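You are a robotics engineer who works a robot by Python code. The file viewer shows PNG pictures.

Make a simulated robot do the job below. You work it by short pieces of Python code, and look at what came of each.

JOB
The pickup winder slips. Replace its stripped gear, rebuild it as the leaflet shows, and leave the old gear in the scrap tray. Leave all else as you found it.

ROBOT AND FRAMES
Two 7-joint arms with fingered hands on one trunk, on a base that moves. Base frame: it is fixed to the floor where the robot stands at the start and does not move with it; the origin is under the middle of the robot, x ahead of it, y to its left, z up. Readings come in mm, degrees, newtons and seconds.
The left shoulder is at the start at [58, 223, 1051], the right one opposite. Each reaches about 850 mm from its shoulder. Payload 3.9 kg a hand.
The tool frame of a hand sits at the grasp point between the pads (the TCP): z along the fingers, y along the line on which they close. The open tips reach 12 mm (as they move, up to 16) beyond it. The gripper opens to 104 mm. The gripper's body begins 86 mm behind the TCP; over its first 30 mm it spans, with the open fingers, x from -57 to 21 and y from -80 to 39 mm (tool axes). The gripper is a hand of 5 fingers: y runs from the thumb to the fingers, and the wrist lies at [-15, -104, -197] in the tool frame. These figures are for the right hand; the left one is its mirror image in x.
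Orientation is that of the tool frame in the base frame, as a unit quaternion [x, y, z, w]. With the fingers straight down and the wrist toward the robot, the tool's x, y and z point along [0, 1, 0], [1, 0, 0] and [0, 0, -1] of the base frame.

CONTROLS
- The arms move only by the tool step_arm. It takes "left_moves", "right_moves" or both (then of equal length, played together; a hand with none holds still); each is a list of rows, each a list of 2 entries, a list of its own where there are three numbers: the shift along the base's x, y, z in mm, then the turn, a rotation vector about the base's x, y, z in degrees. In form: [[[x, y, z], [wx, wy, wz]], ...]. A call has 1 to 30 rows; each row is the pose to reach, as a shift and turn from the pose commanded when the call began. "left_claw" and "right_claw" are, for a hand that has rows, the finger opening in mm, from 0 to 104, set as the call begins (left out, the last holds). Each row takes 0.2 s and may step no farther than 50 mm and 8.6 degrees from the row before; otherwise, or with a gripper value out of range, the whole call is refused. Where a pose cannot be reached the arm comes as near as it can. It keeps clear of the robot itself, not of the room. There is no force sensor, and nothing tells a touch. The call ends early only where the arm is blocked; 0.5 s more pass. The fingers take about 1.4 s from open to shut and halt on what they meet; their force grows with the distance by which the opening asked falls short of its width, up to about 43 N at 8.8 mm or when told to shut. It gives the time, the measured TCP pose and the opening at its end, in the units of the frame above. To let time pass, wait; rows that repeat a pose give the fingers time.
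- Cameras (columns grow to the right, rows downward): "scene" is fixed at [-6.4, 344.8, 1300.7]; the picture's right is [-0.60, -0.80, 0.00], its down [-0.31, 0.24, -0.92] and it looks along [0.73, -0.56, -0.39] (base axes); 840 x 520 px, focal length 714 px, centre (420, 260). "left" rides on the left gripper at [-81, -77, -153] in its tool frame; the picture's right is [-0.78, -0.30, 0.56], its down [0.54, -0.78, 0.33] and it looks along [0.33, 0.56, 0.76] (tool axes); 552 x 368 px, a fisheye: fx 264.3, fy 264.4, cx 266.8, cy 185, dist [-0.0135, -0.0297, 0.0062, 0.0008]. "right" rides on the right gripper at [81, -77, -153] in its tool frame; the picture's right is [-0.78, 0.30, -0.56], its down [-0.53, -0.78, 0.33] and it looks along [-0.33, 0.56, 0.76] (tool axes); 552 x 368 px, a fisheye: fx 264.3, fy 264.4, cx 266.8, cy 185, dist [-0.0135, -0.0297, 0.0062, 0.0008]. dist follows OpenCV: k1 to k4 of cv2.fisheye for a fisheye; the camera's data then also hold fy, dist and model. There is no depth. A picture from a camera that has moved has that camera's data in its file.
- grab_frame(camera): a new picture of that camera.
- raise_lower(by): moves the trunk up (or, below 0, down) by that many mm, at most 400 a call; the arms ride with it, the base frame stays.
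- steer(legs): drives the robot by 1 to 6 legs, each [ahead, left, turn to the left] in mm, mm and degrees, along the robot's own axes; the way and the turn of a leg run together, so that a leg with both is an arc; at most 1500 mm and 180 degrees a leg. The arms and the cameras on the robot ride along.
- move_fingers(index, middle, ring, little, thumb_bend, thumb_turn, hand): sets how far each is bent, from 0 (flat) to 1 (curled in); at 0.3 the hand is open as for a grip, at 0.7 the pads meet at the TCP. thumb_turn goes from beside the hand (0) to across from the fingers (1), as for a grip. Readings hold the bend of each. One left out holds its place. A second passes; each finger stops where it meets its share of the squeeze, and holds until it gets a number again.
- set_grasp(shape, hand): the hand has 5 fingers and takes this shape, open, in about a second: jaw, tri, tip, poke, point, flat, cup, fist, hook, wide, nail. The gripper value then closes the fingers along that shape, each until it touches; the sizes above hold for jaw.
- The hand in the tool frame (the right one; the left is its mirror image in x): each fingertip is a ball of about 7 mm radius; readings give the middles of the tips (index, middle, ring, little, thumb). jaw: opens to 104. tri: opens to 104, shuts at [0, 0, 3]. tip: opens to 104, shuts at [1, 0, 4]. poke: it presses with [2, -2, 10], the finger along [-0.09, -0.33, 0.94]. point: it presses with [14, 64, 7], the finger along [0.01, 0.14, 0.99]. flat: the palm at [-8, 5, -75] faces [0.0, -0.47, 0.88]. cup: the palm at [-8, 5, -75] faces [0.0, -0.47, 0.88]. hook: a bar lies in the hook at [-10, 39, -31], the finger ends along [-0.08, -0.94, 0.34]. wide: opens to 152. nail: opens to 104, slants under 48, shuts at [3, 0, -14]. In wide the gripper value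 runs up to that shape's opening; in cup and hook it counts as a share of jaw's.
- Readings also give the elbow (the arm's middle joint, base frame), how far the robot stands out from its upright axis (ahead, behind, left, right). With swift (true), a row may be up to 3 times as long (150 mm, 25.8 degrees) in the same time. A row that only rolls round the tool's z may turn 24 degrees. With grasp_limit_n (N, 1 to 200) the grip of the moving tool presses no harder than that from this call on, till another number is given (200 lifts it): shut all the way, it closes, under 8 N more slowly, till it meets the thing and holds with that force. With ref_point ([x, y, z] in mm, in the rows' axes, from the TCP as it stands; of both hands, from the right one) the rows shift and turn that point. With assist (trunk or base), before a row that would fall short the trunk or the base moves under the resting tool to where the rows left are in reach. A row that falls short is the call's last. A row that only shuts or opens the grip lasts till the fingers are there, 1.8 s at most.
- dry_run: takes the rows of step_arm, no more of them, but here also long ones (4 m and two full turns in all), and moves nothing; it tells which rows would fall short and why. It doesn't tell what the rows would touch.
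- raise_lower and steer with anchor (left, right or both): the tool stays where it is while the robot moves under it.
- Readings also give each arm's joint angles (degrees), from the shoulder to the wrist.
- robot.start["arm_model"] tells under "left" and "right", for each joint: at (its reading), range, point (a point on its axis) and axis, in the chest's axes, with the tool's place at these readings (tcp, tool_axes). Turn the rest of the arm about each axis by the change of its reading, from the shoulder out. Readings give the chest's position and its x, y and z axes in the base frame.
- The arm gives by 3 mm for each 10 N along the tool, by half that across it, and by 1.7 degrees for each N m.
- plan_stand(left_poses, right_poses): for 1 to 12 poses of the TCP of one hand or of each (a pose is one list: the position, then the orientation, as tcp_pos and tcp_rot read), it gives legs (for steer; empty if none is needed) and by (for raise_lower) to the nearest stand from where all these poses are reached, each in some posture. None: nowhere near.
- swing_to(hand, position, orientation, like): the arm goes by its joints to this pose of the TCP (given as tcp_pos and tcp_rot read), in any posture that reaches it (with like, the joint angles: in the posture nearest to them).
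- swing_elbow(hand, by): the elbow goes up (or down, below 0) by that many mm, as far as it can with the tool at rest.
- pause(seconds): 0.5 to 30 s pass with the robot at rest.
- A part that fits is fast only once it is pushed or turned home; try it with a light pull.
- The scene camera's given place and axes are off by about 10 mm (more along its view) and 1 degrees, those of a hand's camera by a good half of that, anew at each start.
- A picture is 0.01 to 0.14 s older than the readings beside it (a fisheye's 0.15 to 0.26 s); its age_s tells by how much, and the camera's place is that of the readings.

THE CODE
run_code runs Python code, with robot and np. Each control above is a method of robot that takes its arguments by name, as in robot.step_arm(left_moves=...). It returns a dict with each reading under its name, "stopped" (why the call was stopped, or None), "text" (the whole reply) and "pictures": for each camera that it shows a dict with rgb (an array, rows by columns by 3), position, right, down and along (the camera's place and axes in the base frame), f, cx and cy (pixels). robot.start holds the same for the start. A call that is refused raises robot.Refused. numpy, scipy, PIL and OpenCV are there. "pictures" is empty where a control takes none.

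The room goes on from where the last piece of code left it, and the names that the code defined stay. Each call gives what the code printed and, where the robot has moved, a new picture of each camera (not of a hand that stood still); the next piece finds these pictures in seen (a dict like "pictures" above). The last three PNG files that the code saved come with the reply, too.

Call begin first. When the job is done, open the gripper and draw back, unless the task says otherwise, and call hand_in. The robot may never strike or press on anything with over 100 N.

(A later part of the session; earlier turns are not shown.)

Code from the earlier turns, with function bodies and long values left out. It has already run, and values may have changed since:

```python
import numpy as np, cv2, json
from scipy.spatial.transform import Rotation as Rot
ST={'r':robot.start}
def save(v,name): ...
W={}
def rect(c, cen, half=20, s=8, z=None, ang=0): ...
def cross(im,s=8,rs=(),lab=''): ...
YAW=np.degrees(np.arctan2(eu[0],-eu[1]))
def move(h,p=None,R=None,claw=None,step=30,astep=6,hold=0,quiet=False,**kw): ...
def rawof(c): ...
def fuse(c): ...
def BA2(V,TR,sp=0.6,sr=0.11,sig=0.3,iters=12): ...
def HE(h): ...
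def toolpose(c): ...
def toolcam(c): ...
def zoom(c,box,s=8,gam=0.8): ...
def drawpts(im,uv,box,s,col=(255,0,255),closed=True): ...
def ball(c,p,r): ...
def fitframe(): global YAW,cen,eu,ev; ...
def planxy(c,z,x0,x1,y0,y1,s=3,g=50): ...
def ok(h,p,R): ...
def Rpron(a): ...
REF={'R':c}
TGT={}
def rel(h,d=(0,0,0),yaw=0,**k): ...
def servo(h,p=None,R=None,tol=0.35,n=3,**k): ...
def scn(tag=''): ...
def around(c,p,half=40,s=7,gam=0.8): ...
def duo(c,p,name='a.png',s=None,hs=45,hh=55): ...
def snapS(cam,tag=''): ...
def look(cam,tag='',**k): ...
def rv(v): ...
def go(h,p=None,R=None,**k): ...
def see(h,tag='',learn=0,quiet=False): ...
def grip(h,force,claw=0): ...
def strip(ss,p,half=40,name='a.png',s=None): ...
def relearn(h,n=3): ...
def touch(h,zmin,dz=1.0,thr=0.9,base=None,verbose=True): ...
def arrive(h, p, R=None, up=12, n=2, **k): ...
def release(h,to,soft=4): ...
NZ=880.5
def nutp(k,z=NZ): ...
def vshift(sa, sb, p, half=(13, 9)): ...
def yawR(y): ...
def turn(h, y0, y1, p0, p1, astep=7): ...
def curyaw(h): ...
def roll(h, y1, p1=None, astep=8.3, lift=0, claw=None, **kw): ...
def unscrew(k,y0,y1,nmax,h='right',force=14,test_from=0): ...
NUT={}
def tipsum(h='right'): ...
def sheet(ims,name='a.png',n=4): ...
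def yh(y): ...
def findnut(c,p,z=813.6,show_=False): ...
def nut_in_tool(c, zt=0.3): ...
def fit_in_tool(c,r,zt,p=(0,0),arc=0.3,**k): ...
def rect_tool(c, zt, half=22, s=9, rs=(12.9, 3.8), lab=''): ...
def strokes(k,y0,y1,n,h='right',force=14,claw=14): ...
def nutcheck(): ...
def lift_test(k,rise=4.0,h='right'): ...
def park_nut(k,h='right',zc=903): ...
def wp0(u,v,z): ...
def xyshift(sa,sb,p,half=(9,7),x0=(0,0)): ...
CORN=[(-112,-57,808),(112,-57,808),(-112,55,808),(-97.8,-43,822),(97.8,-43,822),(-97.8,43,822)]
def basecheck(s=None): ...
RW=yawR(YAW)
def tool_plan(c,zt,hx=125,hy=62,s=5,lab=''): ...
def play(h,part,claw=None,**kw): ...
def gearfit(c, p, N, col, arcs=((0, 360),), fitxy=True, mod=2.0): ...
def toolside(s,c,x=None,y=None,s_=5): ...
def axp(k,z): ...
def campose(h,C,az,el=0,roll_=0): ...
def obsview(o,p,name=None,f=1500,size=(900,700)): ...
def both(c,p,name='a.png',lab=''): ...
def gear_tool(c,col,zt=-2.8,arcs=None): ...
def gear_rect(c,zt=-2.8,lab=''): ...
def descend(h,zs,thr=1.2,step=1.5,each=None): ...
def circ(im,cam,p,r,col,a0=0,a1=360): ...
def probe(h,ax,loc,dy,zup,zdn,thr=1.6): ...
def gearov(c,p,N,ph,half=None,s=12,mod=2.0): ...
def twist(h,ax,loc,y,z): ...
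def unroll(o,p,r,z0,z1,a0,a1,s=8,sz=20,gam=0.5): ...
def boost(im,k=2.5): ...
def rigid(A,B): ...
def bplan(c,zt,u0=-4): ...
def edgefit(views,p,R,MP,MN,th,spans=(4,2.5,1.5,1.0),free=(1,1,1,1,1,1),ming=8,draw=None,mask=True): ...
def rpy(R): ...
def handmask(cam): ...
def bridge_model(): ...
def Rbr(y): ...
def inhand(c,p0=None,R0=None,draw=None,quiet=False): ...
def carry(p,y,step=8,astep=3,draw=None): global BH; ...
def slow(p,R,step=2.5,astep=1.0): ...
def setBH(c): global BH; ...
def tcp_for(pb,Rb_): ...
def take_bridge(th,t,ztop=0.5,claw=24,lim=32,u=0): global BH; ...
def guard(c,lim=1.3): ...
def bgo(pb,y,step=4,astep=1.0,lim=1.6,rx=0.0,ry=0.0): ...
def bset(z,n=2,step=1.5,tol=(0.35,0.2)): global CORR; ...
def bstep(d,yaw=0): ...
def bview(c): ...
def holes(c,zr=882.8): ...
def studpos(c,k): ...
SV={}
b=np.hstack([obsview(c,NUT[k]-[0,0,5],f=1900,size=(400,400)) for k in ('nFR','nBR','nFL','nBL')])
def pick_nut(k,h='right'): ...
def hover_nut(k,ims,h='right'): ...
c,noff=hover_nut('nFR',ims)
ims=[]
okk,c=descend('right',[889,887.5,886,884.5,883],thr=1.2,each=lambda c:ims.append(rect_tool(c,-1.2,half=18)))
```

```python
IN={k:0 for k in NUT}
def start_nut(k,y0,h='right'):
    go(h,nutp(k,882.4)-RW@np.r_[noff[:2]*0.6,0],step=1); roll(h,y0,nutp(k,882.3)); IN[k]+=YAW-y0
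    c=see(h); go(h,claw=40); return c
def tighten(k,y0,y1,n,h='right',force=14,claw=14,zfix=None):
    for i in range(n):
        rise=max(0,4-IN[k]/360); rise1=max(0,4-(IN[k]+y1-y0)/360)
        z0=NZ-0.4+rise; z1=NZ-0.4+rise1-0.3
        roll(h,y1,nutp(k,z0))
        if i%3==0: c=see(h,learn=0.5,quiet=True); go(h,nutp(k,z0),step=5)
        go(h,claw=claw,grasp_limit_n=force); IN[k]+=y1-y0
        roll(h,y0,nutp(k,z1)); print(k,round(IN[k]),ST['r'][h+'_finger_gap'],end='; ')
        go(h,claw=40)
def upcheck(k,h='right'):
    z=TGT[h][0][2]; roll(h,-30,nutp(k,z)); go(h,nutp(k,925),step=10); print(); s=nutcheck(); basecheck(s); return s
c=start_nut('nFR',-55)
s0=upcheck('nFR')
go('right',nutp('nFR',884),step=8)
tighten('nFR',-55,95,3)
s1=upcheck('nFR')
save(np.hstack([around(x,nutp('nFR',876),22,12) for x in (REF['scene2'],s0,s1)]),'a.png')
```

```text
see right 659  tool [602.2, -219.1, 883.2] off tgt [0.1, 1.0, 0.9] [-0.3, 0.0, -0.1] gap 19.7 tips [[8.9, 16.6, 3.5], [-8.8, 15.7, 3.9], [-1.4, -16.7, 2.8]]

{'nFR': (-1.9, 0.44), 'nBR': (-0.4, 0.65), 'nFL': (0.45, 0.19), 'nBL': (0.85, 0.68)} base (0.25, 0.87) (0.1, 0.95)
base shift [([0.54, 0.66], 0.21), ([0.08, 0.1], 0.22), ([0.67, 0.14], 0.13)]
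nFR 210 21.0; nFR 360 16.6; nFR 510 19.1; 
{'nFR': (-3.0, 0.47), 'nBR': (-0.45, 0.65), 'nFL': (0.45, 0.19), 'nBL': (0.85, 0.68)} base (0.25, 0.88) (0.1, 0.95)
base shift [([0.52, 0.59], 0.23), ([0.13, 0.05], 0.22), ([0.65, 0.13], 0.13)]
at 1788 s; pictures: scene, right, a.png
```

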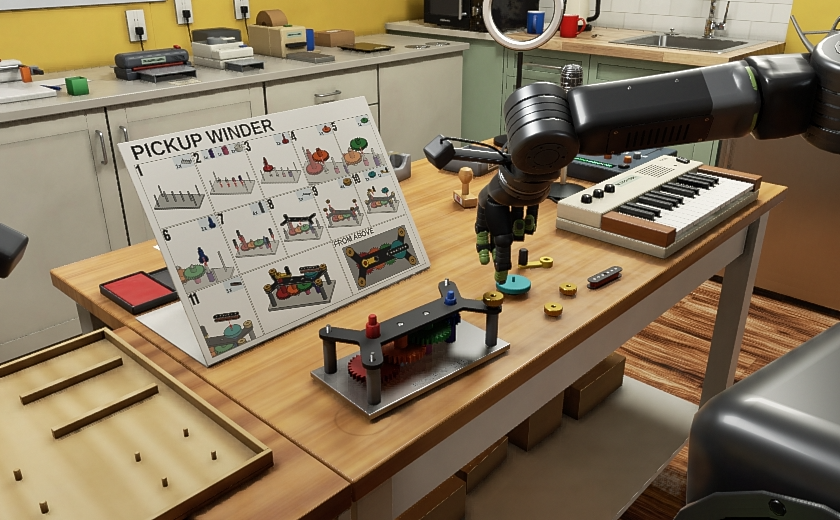

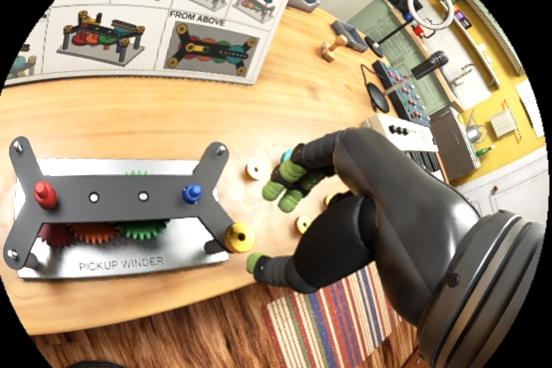

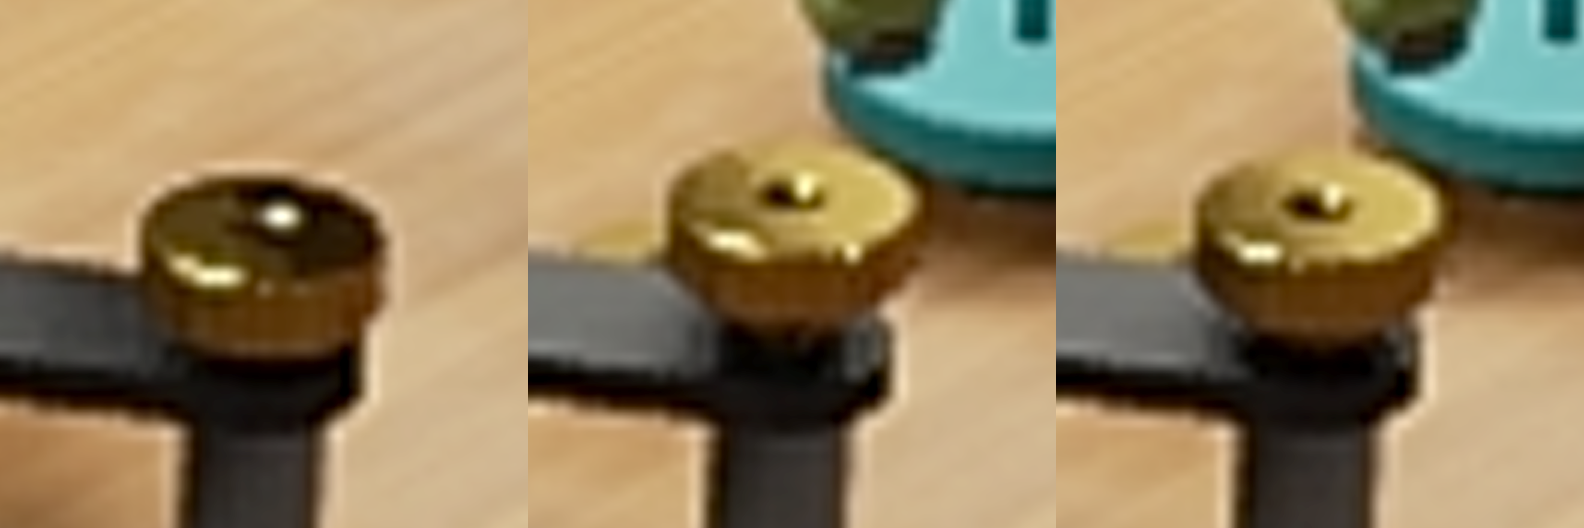

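```python
go('right',nutp('nFR',884),step=8)
tighten('nFR',-55,95,5)
s2=upcheck('nFR')
print(vshift(s1,s2,nutp('nFR',879),(11,7)))
save(np.hstack([around(x,nutp('nFR',876),22,12) for x in (REF['scene2'],s1,s2)]),'a.png')
```

```text
nFR 660 19.0; nFR 810 19.8; nFR 960 19.9; nFR 1110 17.6; nFR 1260 19.4; 
{'nFR': (-3.0, 0.39), 'nBR': (-0.55, 0.65), 'nFL': (0.4, 0.19), 'nBL': (0.75, 0.68)} base (0.25, 0.9) (0.05, 0.95)
base shift [([0.51, 0.48], 0.23), ([0.08, 0.1], 0.22), ([0.6, 0.11], 0.12)]
(-2.05, np.float64(0.96))
at 1852 s; pictures: scene, a.png
```

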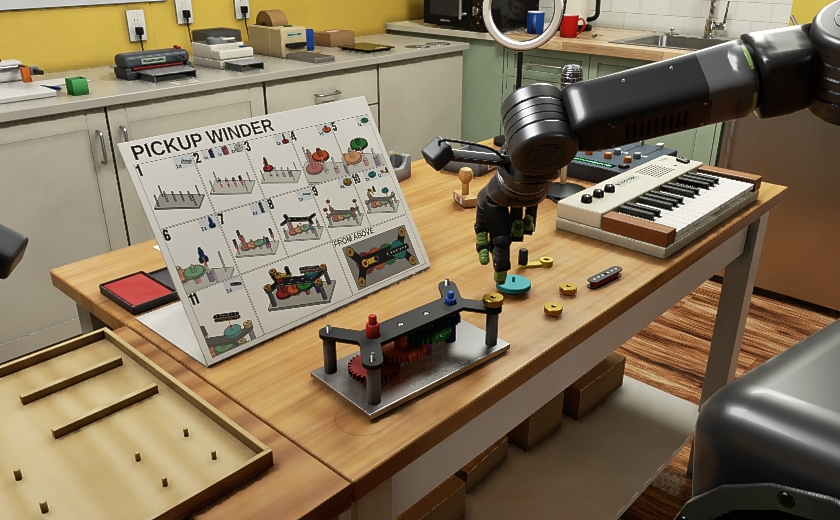

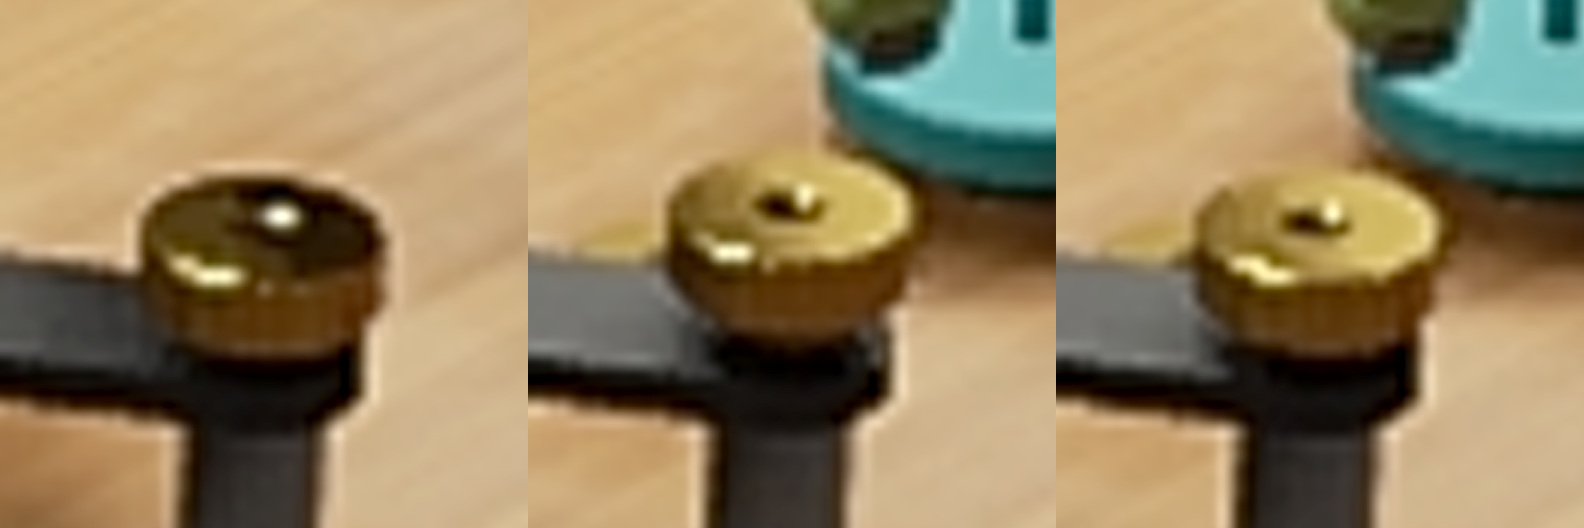

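```python
def baseyaw(s):
    a=xyshift(SB,s,wp0(*CORN[0]))[0]; b=xyshift(SB,s,wp0(*CORN[2]))[0]; c_=xyshift(SB,s,wp0(*CORN[1]))[0]; return np.round(np.r_[a,b,c_],1)
def final(k,y1,y0,d=25,h='right',force=14,claw=14):
    global SB
    z0=NZ-0.4+max(0,4-IN[k]/360); roll(h,y1,nutp(k,z0)); c=see(h,learn=0.5,quiet=True); go(h,nutp(k,z0),step=5)
    go(h,claw=claw,grasp_limit_n=force); y=y1; out=[]
    while y-d>=y0-1e-6:
        y-=d; IN[k]+=d; roll(h,y,nutp(k,NZ-0.5+max(0,4-IN[k]/360))); c=see(h,quiet=True); s=scn()
        e=np.degrees(Rot.from_matrix(c['R']@TGT[h][1].T).as_rotvec()); b=baseyaw(s)
        print(round(IN[k]),'yaw',y,'res',np.round(e,2).tolist(),np.round(c['P']-TGT[h][0],1).tolist(),'gap',ST['r'][h+'_finger_gap'],'tips',c['tips'][[0,1,4],:2].tolist(),'base',b.tolist())
        out.append(rect_tool(c,0,half=16))
        if np.abs(b[:4]).max()>3: print('BASE MOVES'); break
    go(h,claw=40); return out
print(CORN)
SB=s2
go('right',nutp('nFR',884),step=8)
ims=final('nFR',95,-55)
s3=upcheck('nFR'); print(vshift(s2,s3,nutp('nFR',878),(11,7))); sheet(ims)
```

```text
[(-112, -57, 808), (112, -57, 808), (-112, 55, 808), (-97.8, -43, 822), (97.8, -43, 822), (-97.8, 43, 822)]
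1285 yaw 70 res [0.1, 0.01, -0.11] [0.2, -0.2, -0.6] gap 20.1 tips [[9.4, 16.0], [-8.6, 18.0], [-0.3, -17.4]] base [0.0, 0.0, 0.0, 0.0, -0.0, 0.0]
1310 yaw 45 res [-0.11, 0.06, -0.12] [0.1, -0.5, -0.5] gap 20.5 tips [[9.5, 15.9], [-8.7, 15.3], [0.9, -15.2]] base [0.0, 0.0, 0.0, 0.0, -0.0, 0.0]
1335 yaw 20 res [0.11, 0.2, -0.08] [-0.8, 0.0, -0.2] gap 20.7 tips [[9.5, 15.9], [-8.7, 15.3], [0.1, -15.6]] base [0.0, 0.0, 0.0, 0.0, -0.0, 0.0]
1360 yaw -5 res [0.35, -0.11, -0.07] [-0.7, 1.0, -0.1] gap 20.4 tips [[7.4, 15.9], [-8.2, 16.8], [0.1, -15.6]] base [0.0, 0.0, 0.0, 0.0, -0.0, 0.0]
1385 yaw -30 res [0.14, -0.14, 0.25] [-0.3, 1.9, 0.4] gap 20.5 tips [[7.4, 15.9], [-8.2, 16.8], [-1.5, -15.6]] base [0.0, 0.0, 0.0, 0.0, -0.0, 0.0]
1410 yaw -55 res [0.06, -0.19, 0.03] [0.5, 1.4, 0.6] gap 19.4 tips [[7.4, 15.9], [-9.2, 17.1], [-1.5, -15.6]] base [0.0, 0.0, 0.0, 0.0, -0.0, -0.0]

{'nFR': (-3.0, 0.36), 'nBR': (-0.6, 0.65), 'nFL': (0.45, 0.2), 'nBL': (1.1, 0.68)} base (0.25, 0.9) (0.05, 0.95)
base shift [([0.5, 0.49], 0.22), ([0.09, 0.13], 0.23), ([0.66, 0.14], 0.12)]
(-0.3, np.float64(0.98))
at 1875 s; pictures: scene, a.png
```

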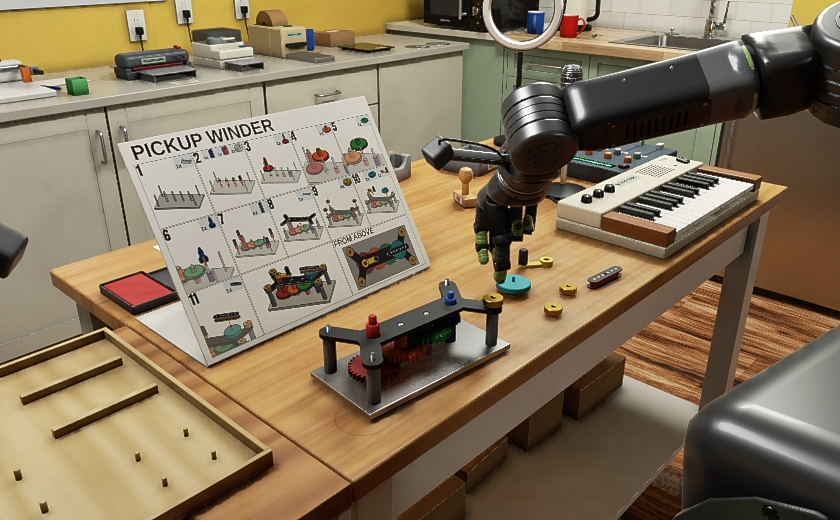

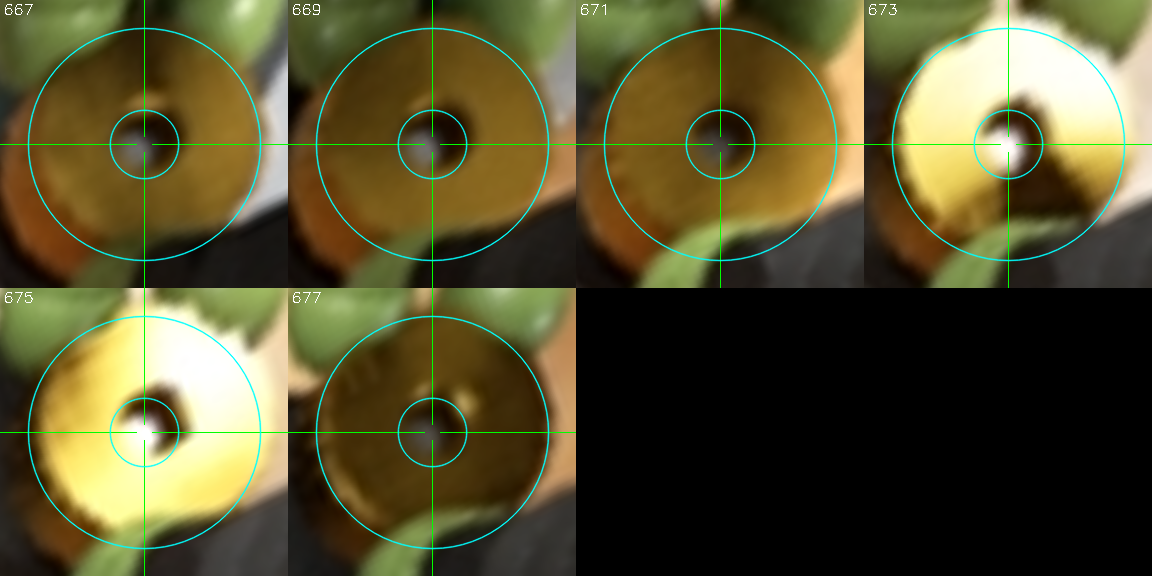

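```python
go('right',nutp('nFR',884),step=8)
ims=final('nFR',95,-55)
s4=upcheck('nFR'); print(vshift(s3,s4,nutp('nFR',878),(11,7)),vshift(s2,s4,nutp('nFR',878),(11,7)))
save(np.hstack([around(x,nutp('nFR',876),22,10) for x in (REF['scene2'],s2,s3,s4)]),'a.png')
```

```text
1435 yaw 70 res [-0.04, 0.14, 0.14] [0.3, -0.8, -0.3] gap 20.7 tips [[8.9, 16.2], [-9.6, 16.6], [1.3, -15.8]] base [0.0, 0.0, 0.0, 0.0, -0.0, 0.0]
1460 yaw 45 res [0.29, 0.11, 0.24] [0.1, -0.6, -0.5] gap 20.5 tips [[8.9, 16.2], [-8.9, 16.0], [-0.6, -16.0]] base [0.0, 0.0, 0.1, 0.0, -0.0, -0.0]
1485 yaw 20 res [0.27, 0.0, 0.58] [0.3, -0.6, 0.3] gap 19.8 tips [[8.9, 16.2], [-8.9, 16.0], [0.3, -16.4]] base [0.0, -0.0, 0.0, 0.0, -0.0, -0.0]
1510 yaw -5 res [-0.04, 0.21, 0.05] [-0.0, -2.4, 0.4] gap 20.2 tips [[8.1, 17.1], [-8.8, 13.6], [-1.3, -17.1]] base [0.0, -0.0, 0.0, 0.0, -0.0, -0.0]
1535 yaw -30 res [0.06, -0.32, 0.3] [1.4, 1.7, 1.0] gap 19.7 tips [[7.8, 15.7], [-8.6, 15.8], [4.6, -17.2]] base [0.0, 0.0, 0.1, 0.0, -0.0, -0.0]
1560 yaw -55 res [0.07, 0.09, 0.38] [2.2, 2.2, 1.3] gap 19.4 tips [[8.7, 13.8], [-9.1, 17.3], [-1.5, -17.0]] base [0.0, -0.0, 0.0, 0.0, -0.0, -0.0]

{'nFR': (-3.0, 0.35), 'nBR': (-1.0, 0.65), 'nFL': (0.4, 0.2), 'nBL': (1.1, 0.68)} base (0.25, 0.9) (0.05, 0.95)
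base shift [([0.51, 0.46], 0.22), ([0.1, 0.11], 0.23), ([0.62, 0.12], 0.12)]
(-0.1, np.float64(0.99)) (-0.45, np.float64(0.98))
at 1898 s; pictures: scene, a.png
```

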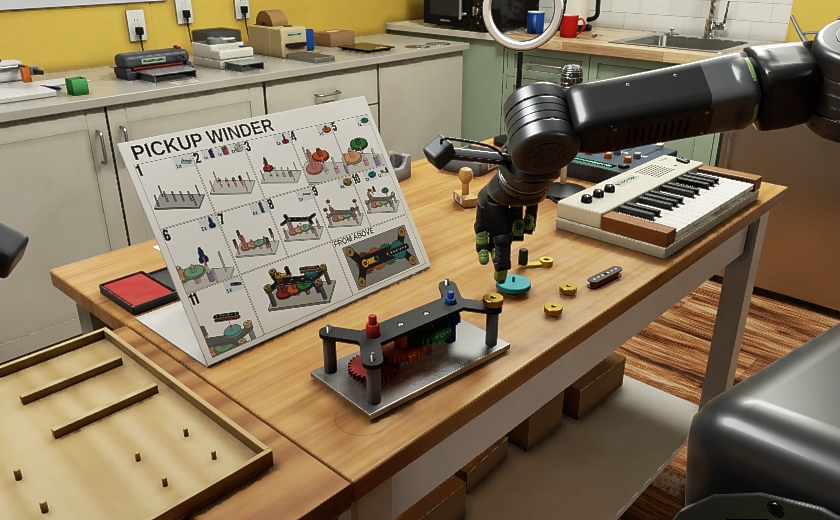

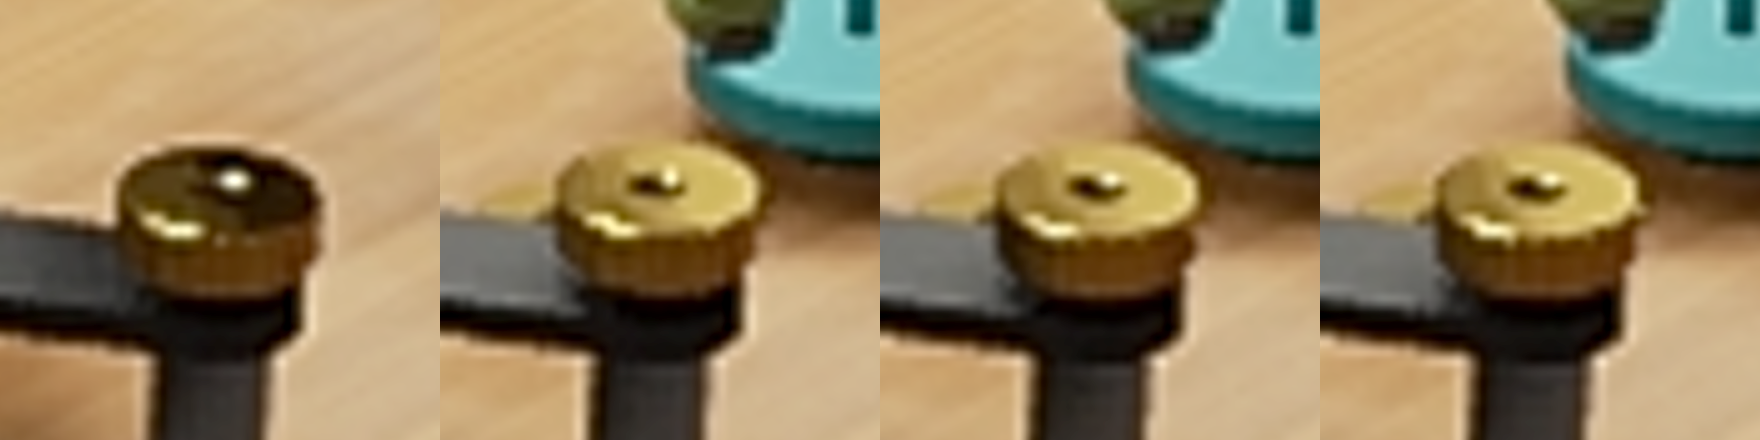

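```python
def fetch(k):
    global noff
    go('right',np.r_[TGT['right'][0][:2],925]); go('right',np.r_[NUT[k][:2],925],RW)
    ims=pick_nut(k); 
    go('right',np.r_[TGT['right'][0][:2],915],step=12)
    if k in('nBL','nFL'): go('right',nutp(k,915),step=14)
    c,noff=hover_nut(k,ims)
    rel('right',[-0.7,-0.1,0])
    okk,c=descend('right',[889,887.5,886,884.5,883],thr=1.2)
    ims.append(rect_tool(c,-1.2)); sheet(ims); duo(c,nutp(k,880),name='b.png',hs=35,hh=30); print(fit_in_tool(c,12.9,-1.2),ST['r']['right_finger_gap']); return okk
okk=fetch('nBL')
```

```text
circle [659.16, -429.07, 813.6, 12.9] n 29 mad 0.22
nut at [ 659.2 -429.1  813.6] was [ 659.2 -428.7  813.6]
see right 697  tool [659.8, -429.4, 813.0] off tgt [0.6, -0.3, 0.4] [-0.2, -0.2, 0.3] gap 39.8 tips [[9.8, 27.3, 3.3], [-7.4, 27.2, 3.5], [-0.2, -28.8, 2.6]]
see right 698  tool [659.7, -429.3, 812.6] off tgt [0.6, -0.2, 0.0] [-0.2, -0.1, 0.3] gap 20.0 tips [[8.6, 16.4, 3.1], [-8.9, 15.5, 3.6], [0.4, -16.0, 2.4]]
[ 1.1  0.8 -1.2 12.9] [ 0.7  1.  -1.2  3.8] 20.0
in tool [ 0.3  0.7 -1.2 12.9] [ 0.3  0.8 -1.2  3.8] 20.4
897 [ 0.1 -0.4 -0.1]
893.5 [ 0.4 -0.2  0.3]
890.5 [-0.3 -0.1 -0.2]
z 889: [-0.0, -0.3, -0.1]; z 887.5: [0.3, -0.1, 0.0]; z 886: [0.3, -0.4, 0.3]; z 884.5: [0.4, 0.0, 0.2]; z 883: [0.7, -0.4, 0.2]; 
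[ 0.9  0.6 -1.2 12.9] 18.5
at 1931 s; pictures: scene, right, a.png, b.png
```

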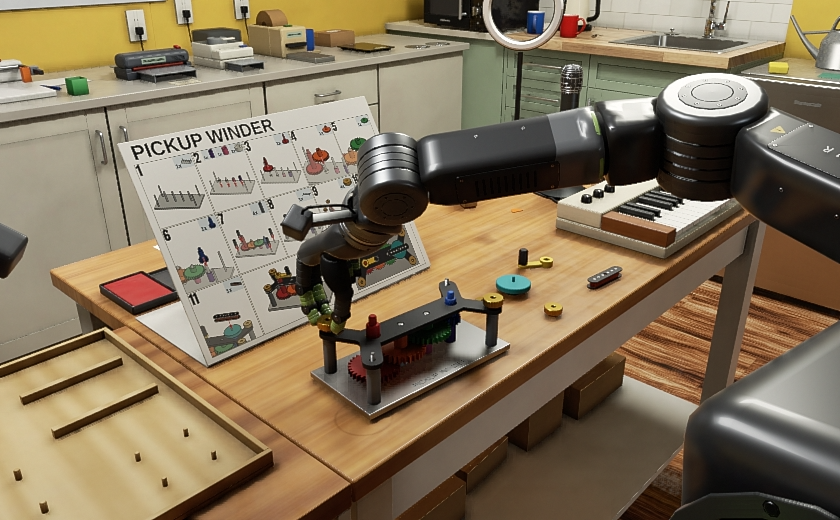

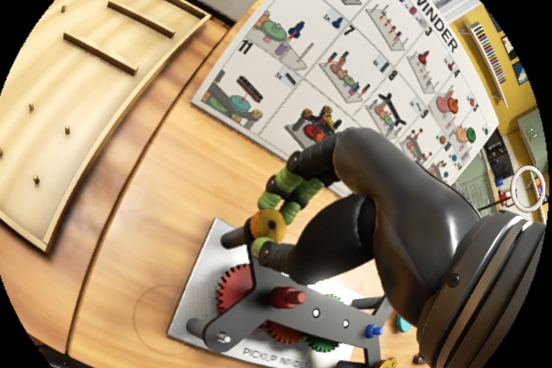

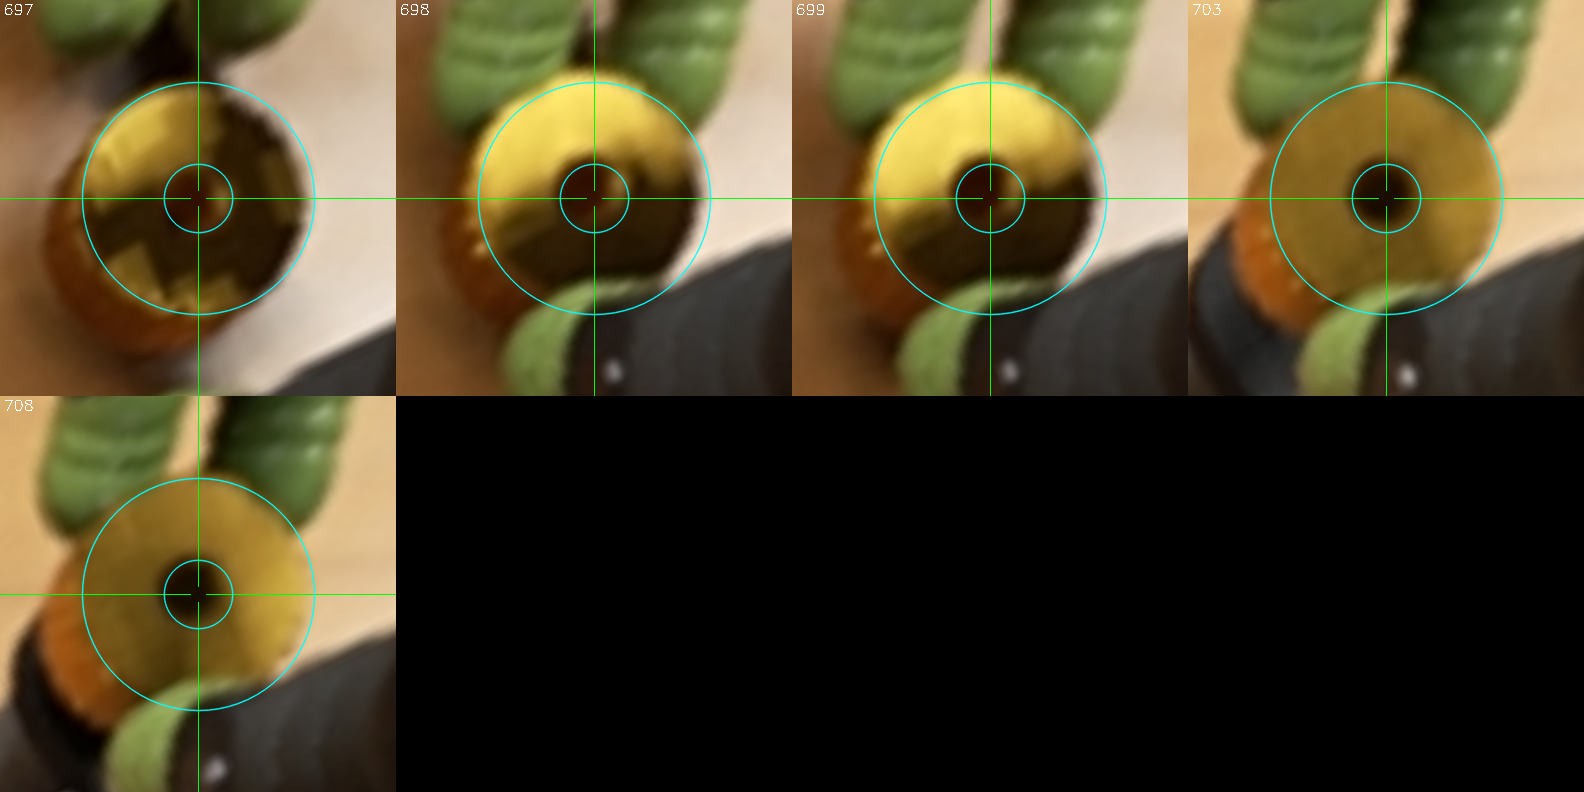

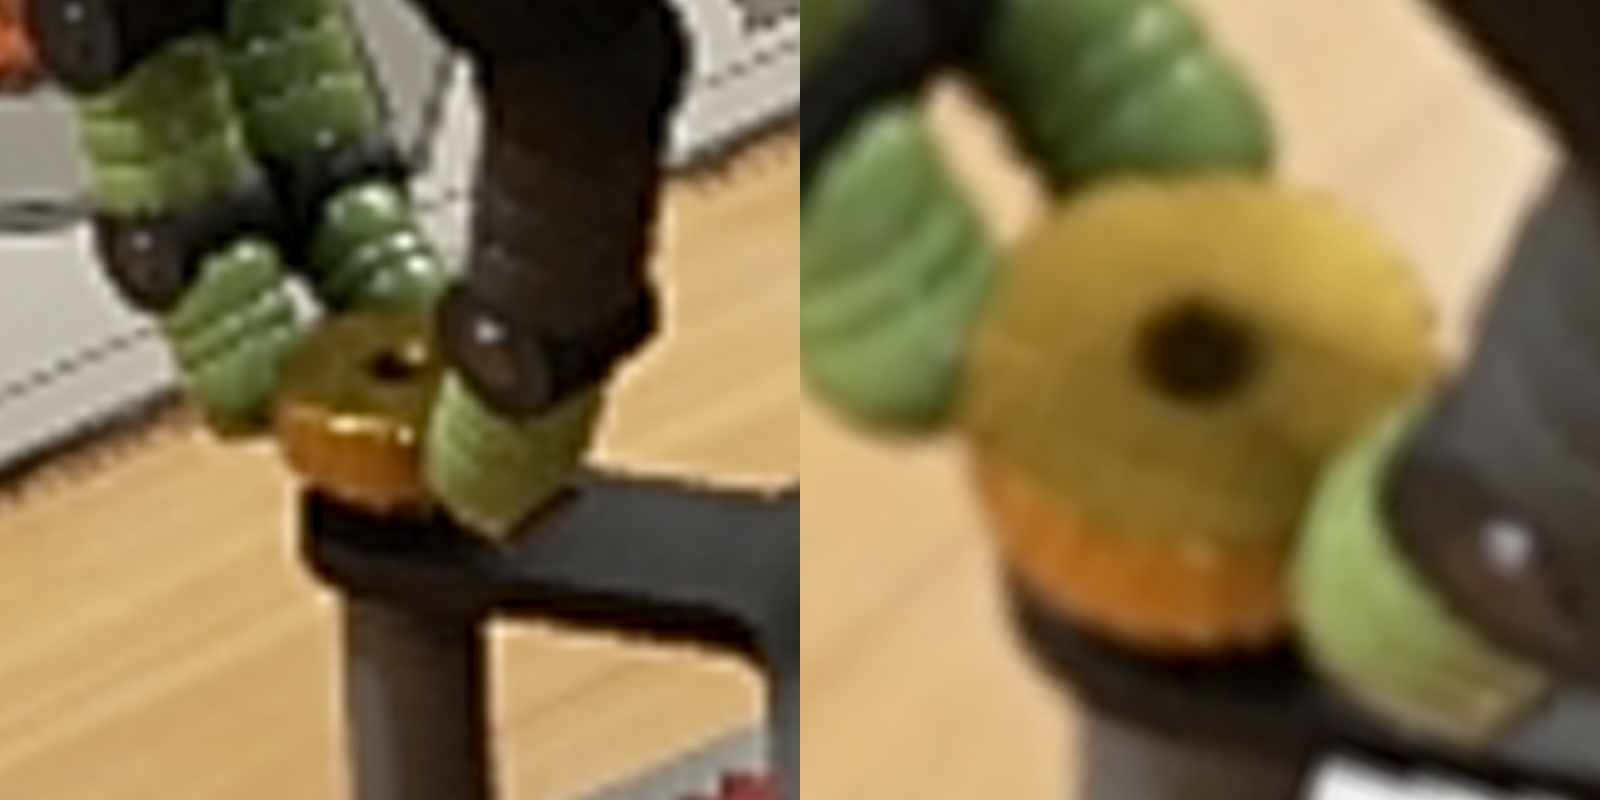

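```python
k='nBL'; c=start_nut(k,-45)
def upcheck(k,h='right',y=-30):
    z=TGT[h][0][2]; roll(h,y,nutp(k,z)); go(h,nutp(k,925),step=10); print(); s=scn(); basecheck(s); return s
s0=upcheck(k,y=20); go('right',nutp(k,884),step=8)
tighten(k,-45,70,5); s1=upcheck(k,y=20); d1=vshift(s0,s1,nutp(k,881),(11,7)); print(d1)
if d1[0]<-1.1:
    go('right',nutp(k,883),step=8); tighten(k,-45,70,6); s2=upcheck(k,y=20); print(vshift(s1,s2,nutp(k,879),(11,7)))
    save(np.hstack([around(x,nutp(k,876),22,10) for x in (REF['scene2'],s0,s1,s2)]),'a.png')
```

```text
see right 710  tool [670.6, -17.1, 882.7] off tgt [-0.0, 0.1, 0.4] [-0.1, 0.1, 0.1] gap 19.1 tips [[8.9, 16.1, 3.2], [-8.9, 15.0, 2.7], [-1.2, -17.1, 2.7]]

base shift [([0.52, 0.47], 0.23), ([0.09, 0.14], 0.23), ([0.63, 0.13], 0.12)]
nBL 165 20.7; nBL 280 19.8; nBL 395 19.7; nBL 510 19.2; nBL 625 19.0; 
base shift [([0.54, 0.51], 0.23), ([0.07, 0.12], 0.23), ([0.61, 0.08], 0.12)]
(-1.35, np.float64(0.95))
nBL 740 18.2; nBL 855 19.9; nBL 970 20.4; nBL 1085 17.8; nBL 1200 18.1; nBL 1315 18.0; 
base shift [([0.56, 0.52], 0.22), ([0.08, 0.08], 0.22), ([0.58, 0.03], 0.12)]
(-1.9, np.float64(0.97))
at 2056 s; pictures: scene, right, a.png
```

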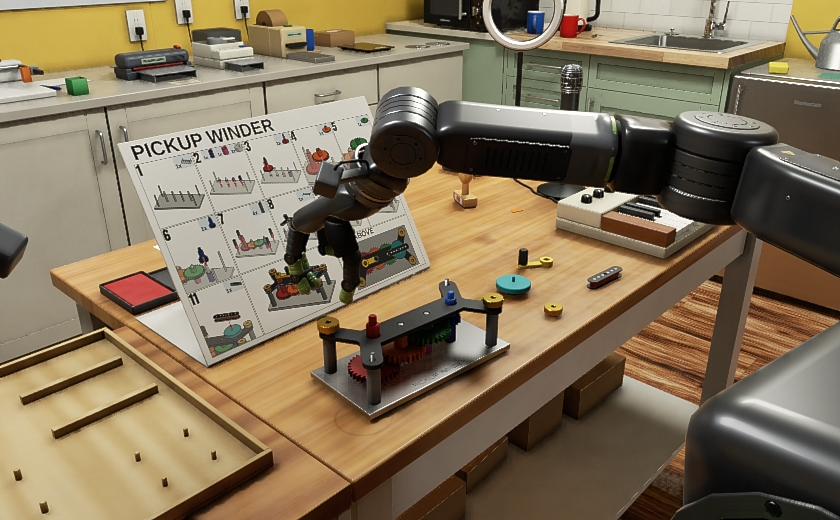

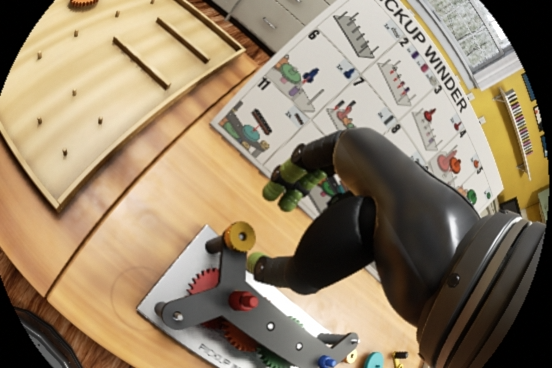

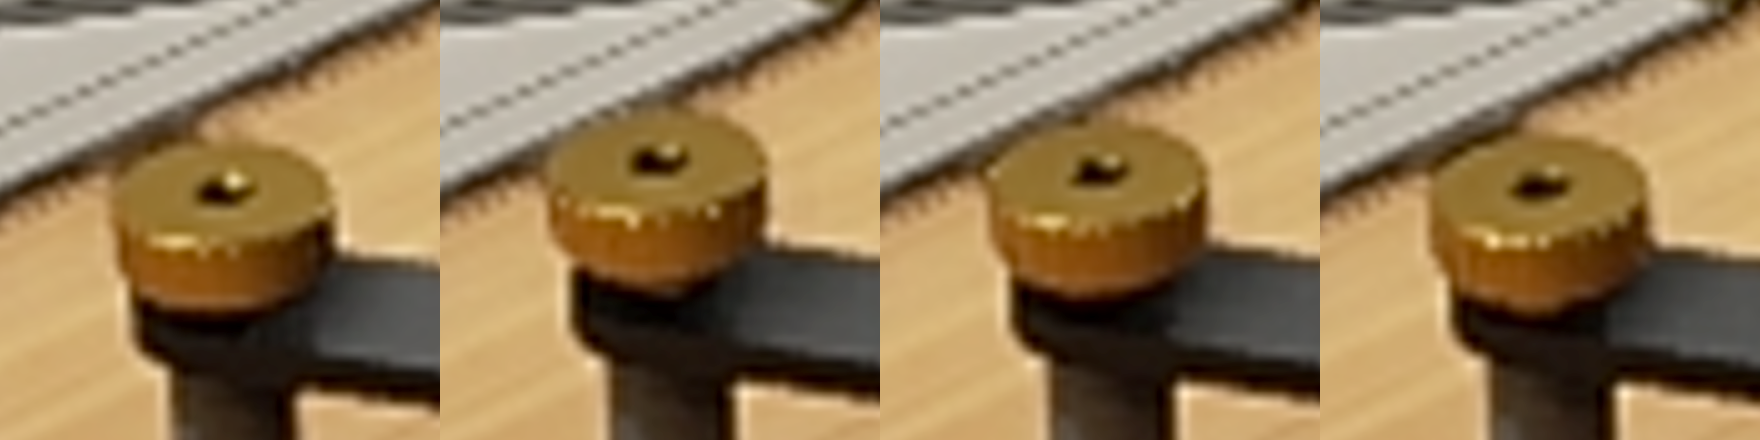

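```python
def finish(k,y1,y0,d,sprev,yc=20,nmax=4):
    global SB
    for i in range(nmax):
        SB=sprev; go('right',nutp(k,883),step=8); final(k,y1,y0,d); s=upcheck(k,y=yc); dv=vshift(sprev,s,nutp(k,878),(11,7)); print('sank',dv,'expected',round((y1-y0)/360,2)); sprev=s
        if dv[0]>-0.4*(y1-y0)/360 and IN[k]>1480: break
    return s
s3=finish('nBL',70,-45,23,s2)
print(vshift(REF['scene2'],s3,nutp('nBL',878),(11,7)))
save(np.hstack([around(x,nutp('nBL',876),22,10) for x in (REF['scene2'],s2,s3)]),'a.png')
```

```text
1338 yaw 47 res [0.09, -0.02, 0.14] [0.0, 0.1, 0.4] gap 18.2 tips [[9.0, 15.3], [-7.9, 15.6], [0.5, -16.8]] base [-0.0, -0.0, 0.0, 0.0, -0.0, 0.0]
1361 yaw 24 res [0.2, -0.22, 0.1] [0.3, -0.4, 0.5] gap 18.1 tips [[9.0, 15.3], [-7.9, 15.6], [0.5, -16.8]] base [-0.0, -0.0, 0.0, 0.0, -0.0, -0.0]
1384 yaw 1 res [-0.0, -0.04, 0.15] [0.3, -0.2, 0.6] gap 18.0 tips [[9.0, 15.3], [-7.9, 15.6], [0.5, -16.8]] base [-0.0, -0.0, 0.0, 0.0, -0.0, -0.0]
1407 yaw -22 res [0.11, -0.21, -0.08] [0.3, -0.1, 0.8] gap 17.4 tips [[9.0, 15.3], [-8.9, 15.9], [0.1, -16.6]] base [0.0, -0.0, 0.0, 0.0, -0.0, -0.0]
1430 yaw -45 res [-0.33, 0.01, 0.0] [0.1, -0.4, 1.1] gap 17.0 tips [[9.0, 15.3], [-9.8, 15.1], [0.1, -18.4]] base [-0.0, 0.0, 0.1, 0.0, -0.0, -0.0]

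base shift [([0.56, 0.51], 0.21), ([0.06, 0.09], 0.22), ([0.58, 0.04], 0.13)]
sank (-0.2, np.float64(0.98)) expected 0.32
1453 yaw 47 res [-0.02, -0.03, 0.49] [-0.5, -0.1, -0.2] gap 19.6 tips [[9.5, 15.0], [-8.1, 16.8], [-1.7, -16.6]] base [-0.0, 0.0, 0.0, 0.0, -0.0, 0.0]
1476 yaw 24 res [-0.34, -0.16, 0.46] [-0.1, -0.4, 0.5] gap 18.3 tips [[9.2, 15.8], [-8.6, 16.9], [0.0, -17.0]] base [-0.0, 0.0, 0.0, 0.0, 0.0, -0.0]
1499 yaw 1 res [0.04, -0.14, 0.07] [-0.3, 1.4, 0.5] gap 18.6 tips [[9.7, 14.7], [-7.4, 16.8], [4.5, -15.8]] base [0.0, 0.0, 0.0, 0.0, 0.0, -0.0]
1522 yaw -22 res [0.14, -0.06, 0.24] [0.1, 0.9, 0.7] gap 18.8 tips [[8.9, 15.2], [-8.2, 15.7], [0.6, -17.3]] base [0.0, -0.0, 0.0, 0.0, 0.0, -0.0]
1545 yaw -45 res [-0.26, -0.06, -0.09] [0.0, -0.4, 0.6] gap 19.3 tips [[9.7, 14.9], [-8.5, 14.4], [0.6, -17.3]] base [-0.0, 0.0, 0.0, 0.0, 0.0, -0.0]

base shift [([0.56, 0.51], 0.21), ([0.1, 0.03], 0.21), ([0.6, 0.05], 0.12)]
sank (-0.15, np.float64(0.98)) expected 0.32
1568 yaw 47 res [0.04, 0.12, 0.43] [-0.3, -0.1, 0.3] gap 19.2 tips [[9.3, 14.7], [-8.2, 16.2], [-0.9, -16.8]] base [0.0, 0.0, 0.0, 0.0, -0.0, 0.0]
1591 yaw 24 res [-0.15, 0.05, 0.01] [0.4, -2.2, 0.5] gap 18.9 tips [[7.7, 16.7], [-9.9, 15.4], [-2.0, -16.1]] base [0.0, 0.0, 0.0, -0.0, 0.0, -0.0]
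1614 yaw 1 res [-0.09, -0.25, 0.0] [-0.6, 2.7, 0.7] gap 20.4 tips [[8.1, 15.3], [-9.3, 16.6], [3.6, -14.5]] base [0.0, 0.0, 0.0, 0.0, -0.0, -0.0]
1637 yaw -22 res [0.25, -0.15, 0.28] [0.1, 3.2, 1.2] gap 19.1 tips [[9.1, 14.7], [-8.9, 18.0], [-1.5, -15.9]] base [0.0, -0.0, -0.0, -0.0, 0.0, -0.0]
1660 yaw -45 res [0.01, -0.18, 0.08] [0.5, 0.6, 1.2] gap 20.2 tips [[9.3, 14.9], [-8.3, 15.8], [1.8, -16.8]] base [-0.0, 0.0, 0.0, -0.0, 0.0, -0.0]

base shift [([0.57, 0.49], 0.21), ([0.1, 0.02], 0.21), ([0.62, 0.05], 0.13)]
sank (0.05, np.float64(0.99)) expected 0.32
(0.2, np.float64(0.97))
at 2113 s; pictures: scene, a.png
```

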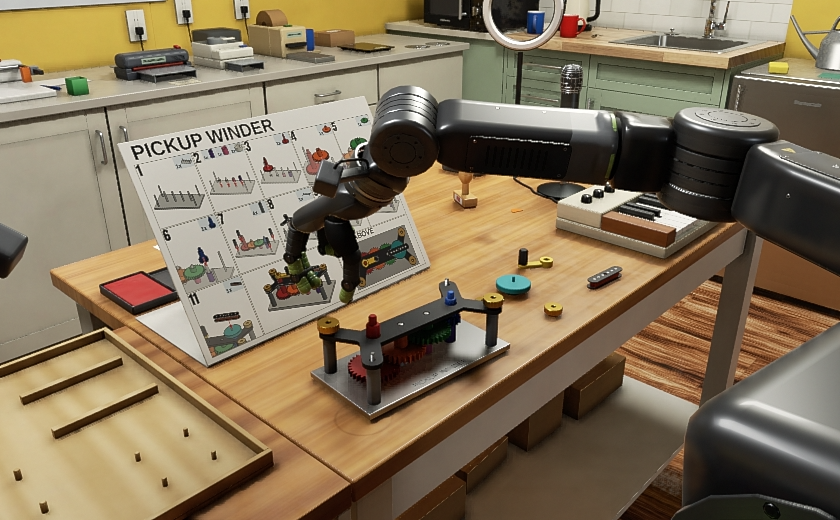

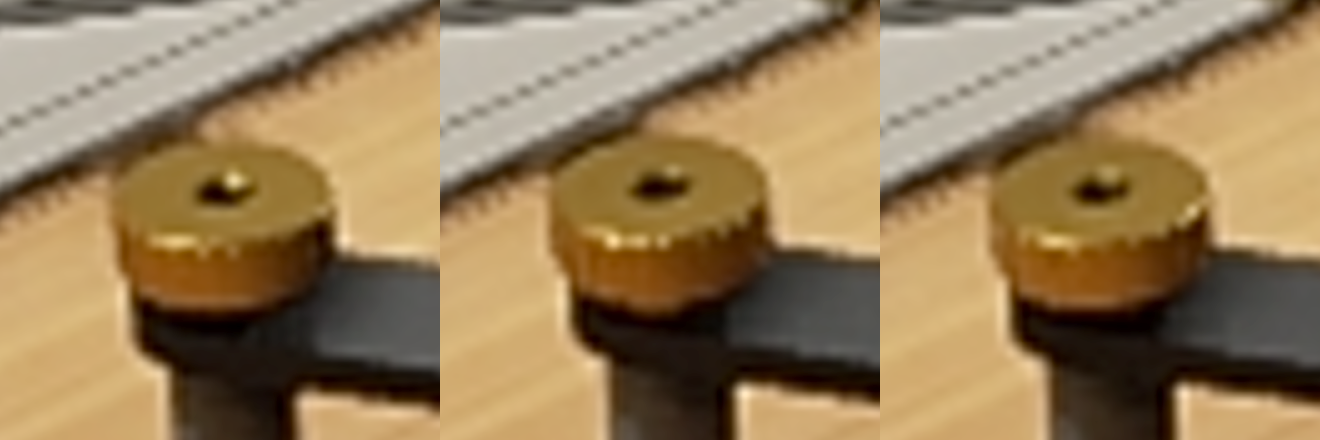

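```python
okk=fetch('nBR')
```

```text
circle [700.03, -292.21, 813.6, 12.9] n 28 mad 0.25
nut at [ 700.  -292.2  813.6] was [ 700.4 -291.9  813.6]
see right 757  tool [699.9, -292.5, 812.7] off tgt [-0.1, -0.3, 0.1] [0.1, -0.1, 0.3] gap 41.6 tips [[8.2, 27.1, 4.3], [-9.2, 26.9, 2.5], [0.5, -27.9, 2.9]]
see right 758  tool [700.3, -292.5, 812.0] off tgt [0.3, -0.3, -0.6] [0.1, -0.1, 0.3] gap 21.0 tips [[7.7, 16.9, 3.6], [-9.2, 16.4, 2.8], [0.3, -15.8, 1.6]]
[-0.2  1.4 -1.2 12.9] [ 0.8  2.2 -1.2  3.8] 20.9
in tool [ 0.1  1.4 -1.2 12.9] [-0.1  1.8 -1.2  3.8] 20.1
897 [-0.2 -0.6 -0.3]
893.5 [ 0.3 -0.6  0.1]
890.5 [ 0.7  0.7 -0. ]
z 889: [-0.0, 0.0, 0.6]; z 887.5: [-0.6, -0.1, 0.5]; z 886: [-0.2, -0.1, 0.4]; z 884.5: [0.1, -0.2, 0.4]; z 883: [0.2, -0.1, 0.5]; 
[ 0.5  1.8 -1.2 12.9] 18.7
at 2142 s; pictures: scene, right, a.png, b.png
```

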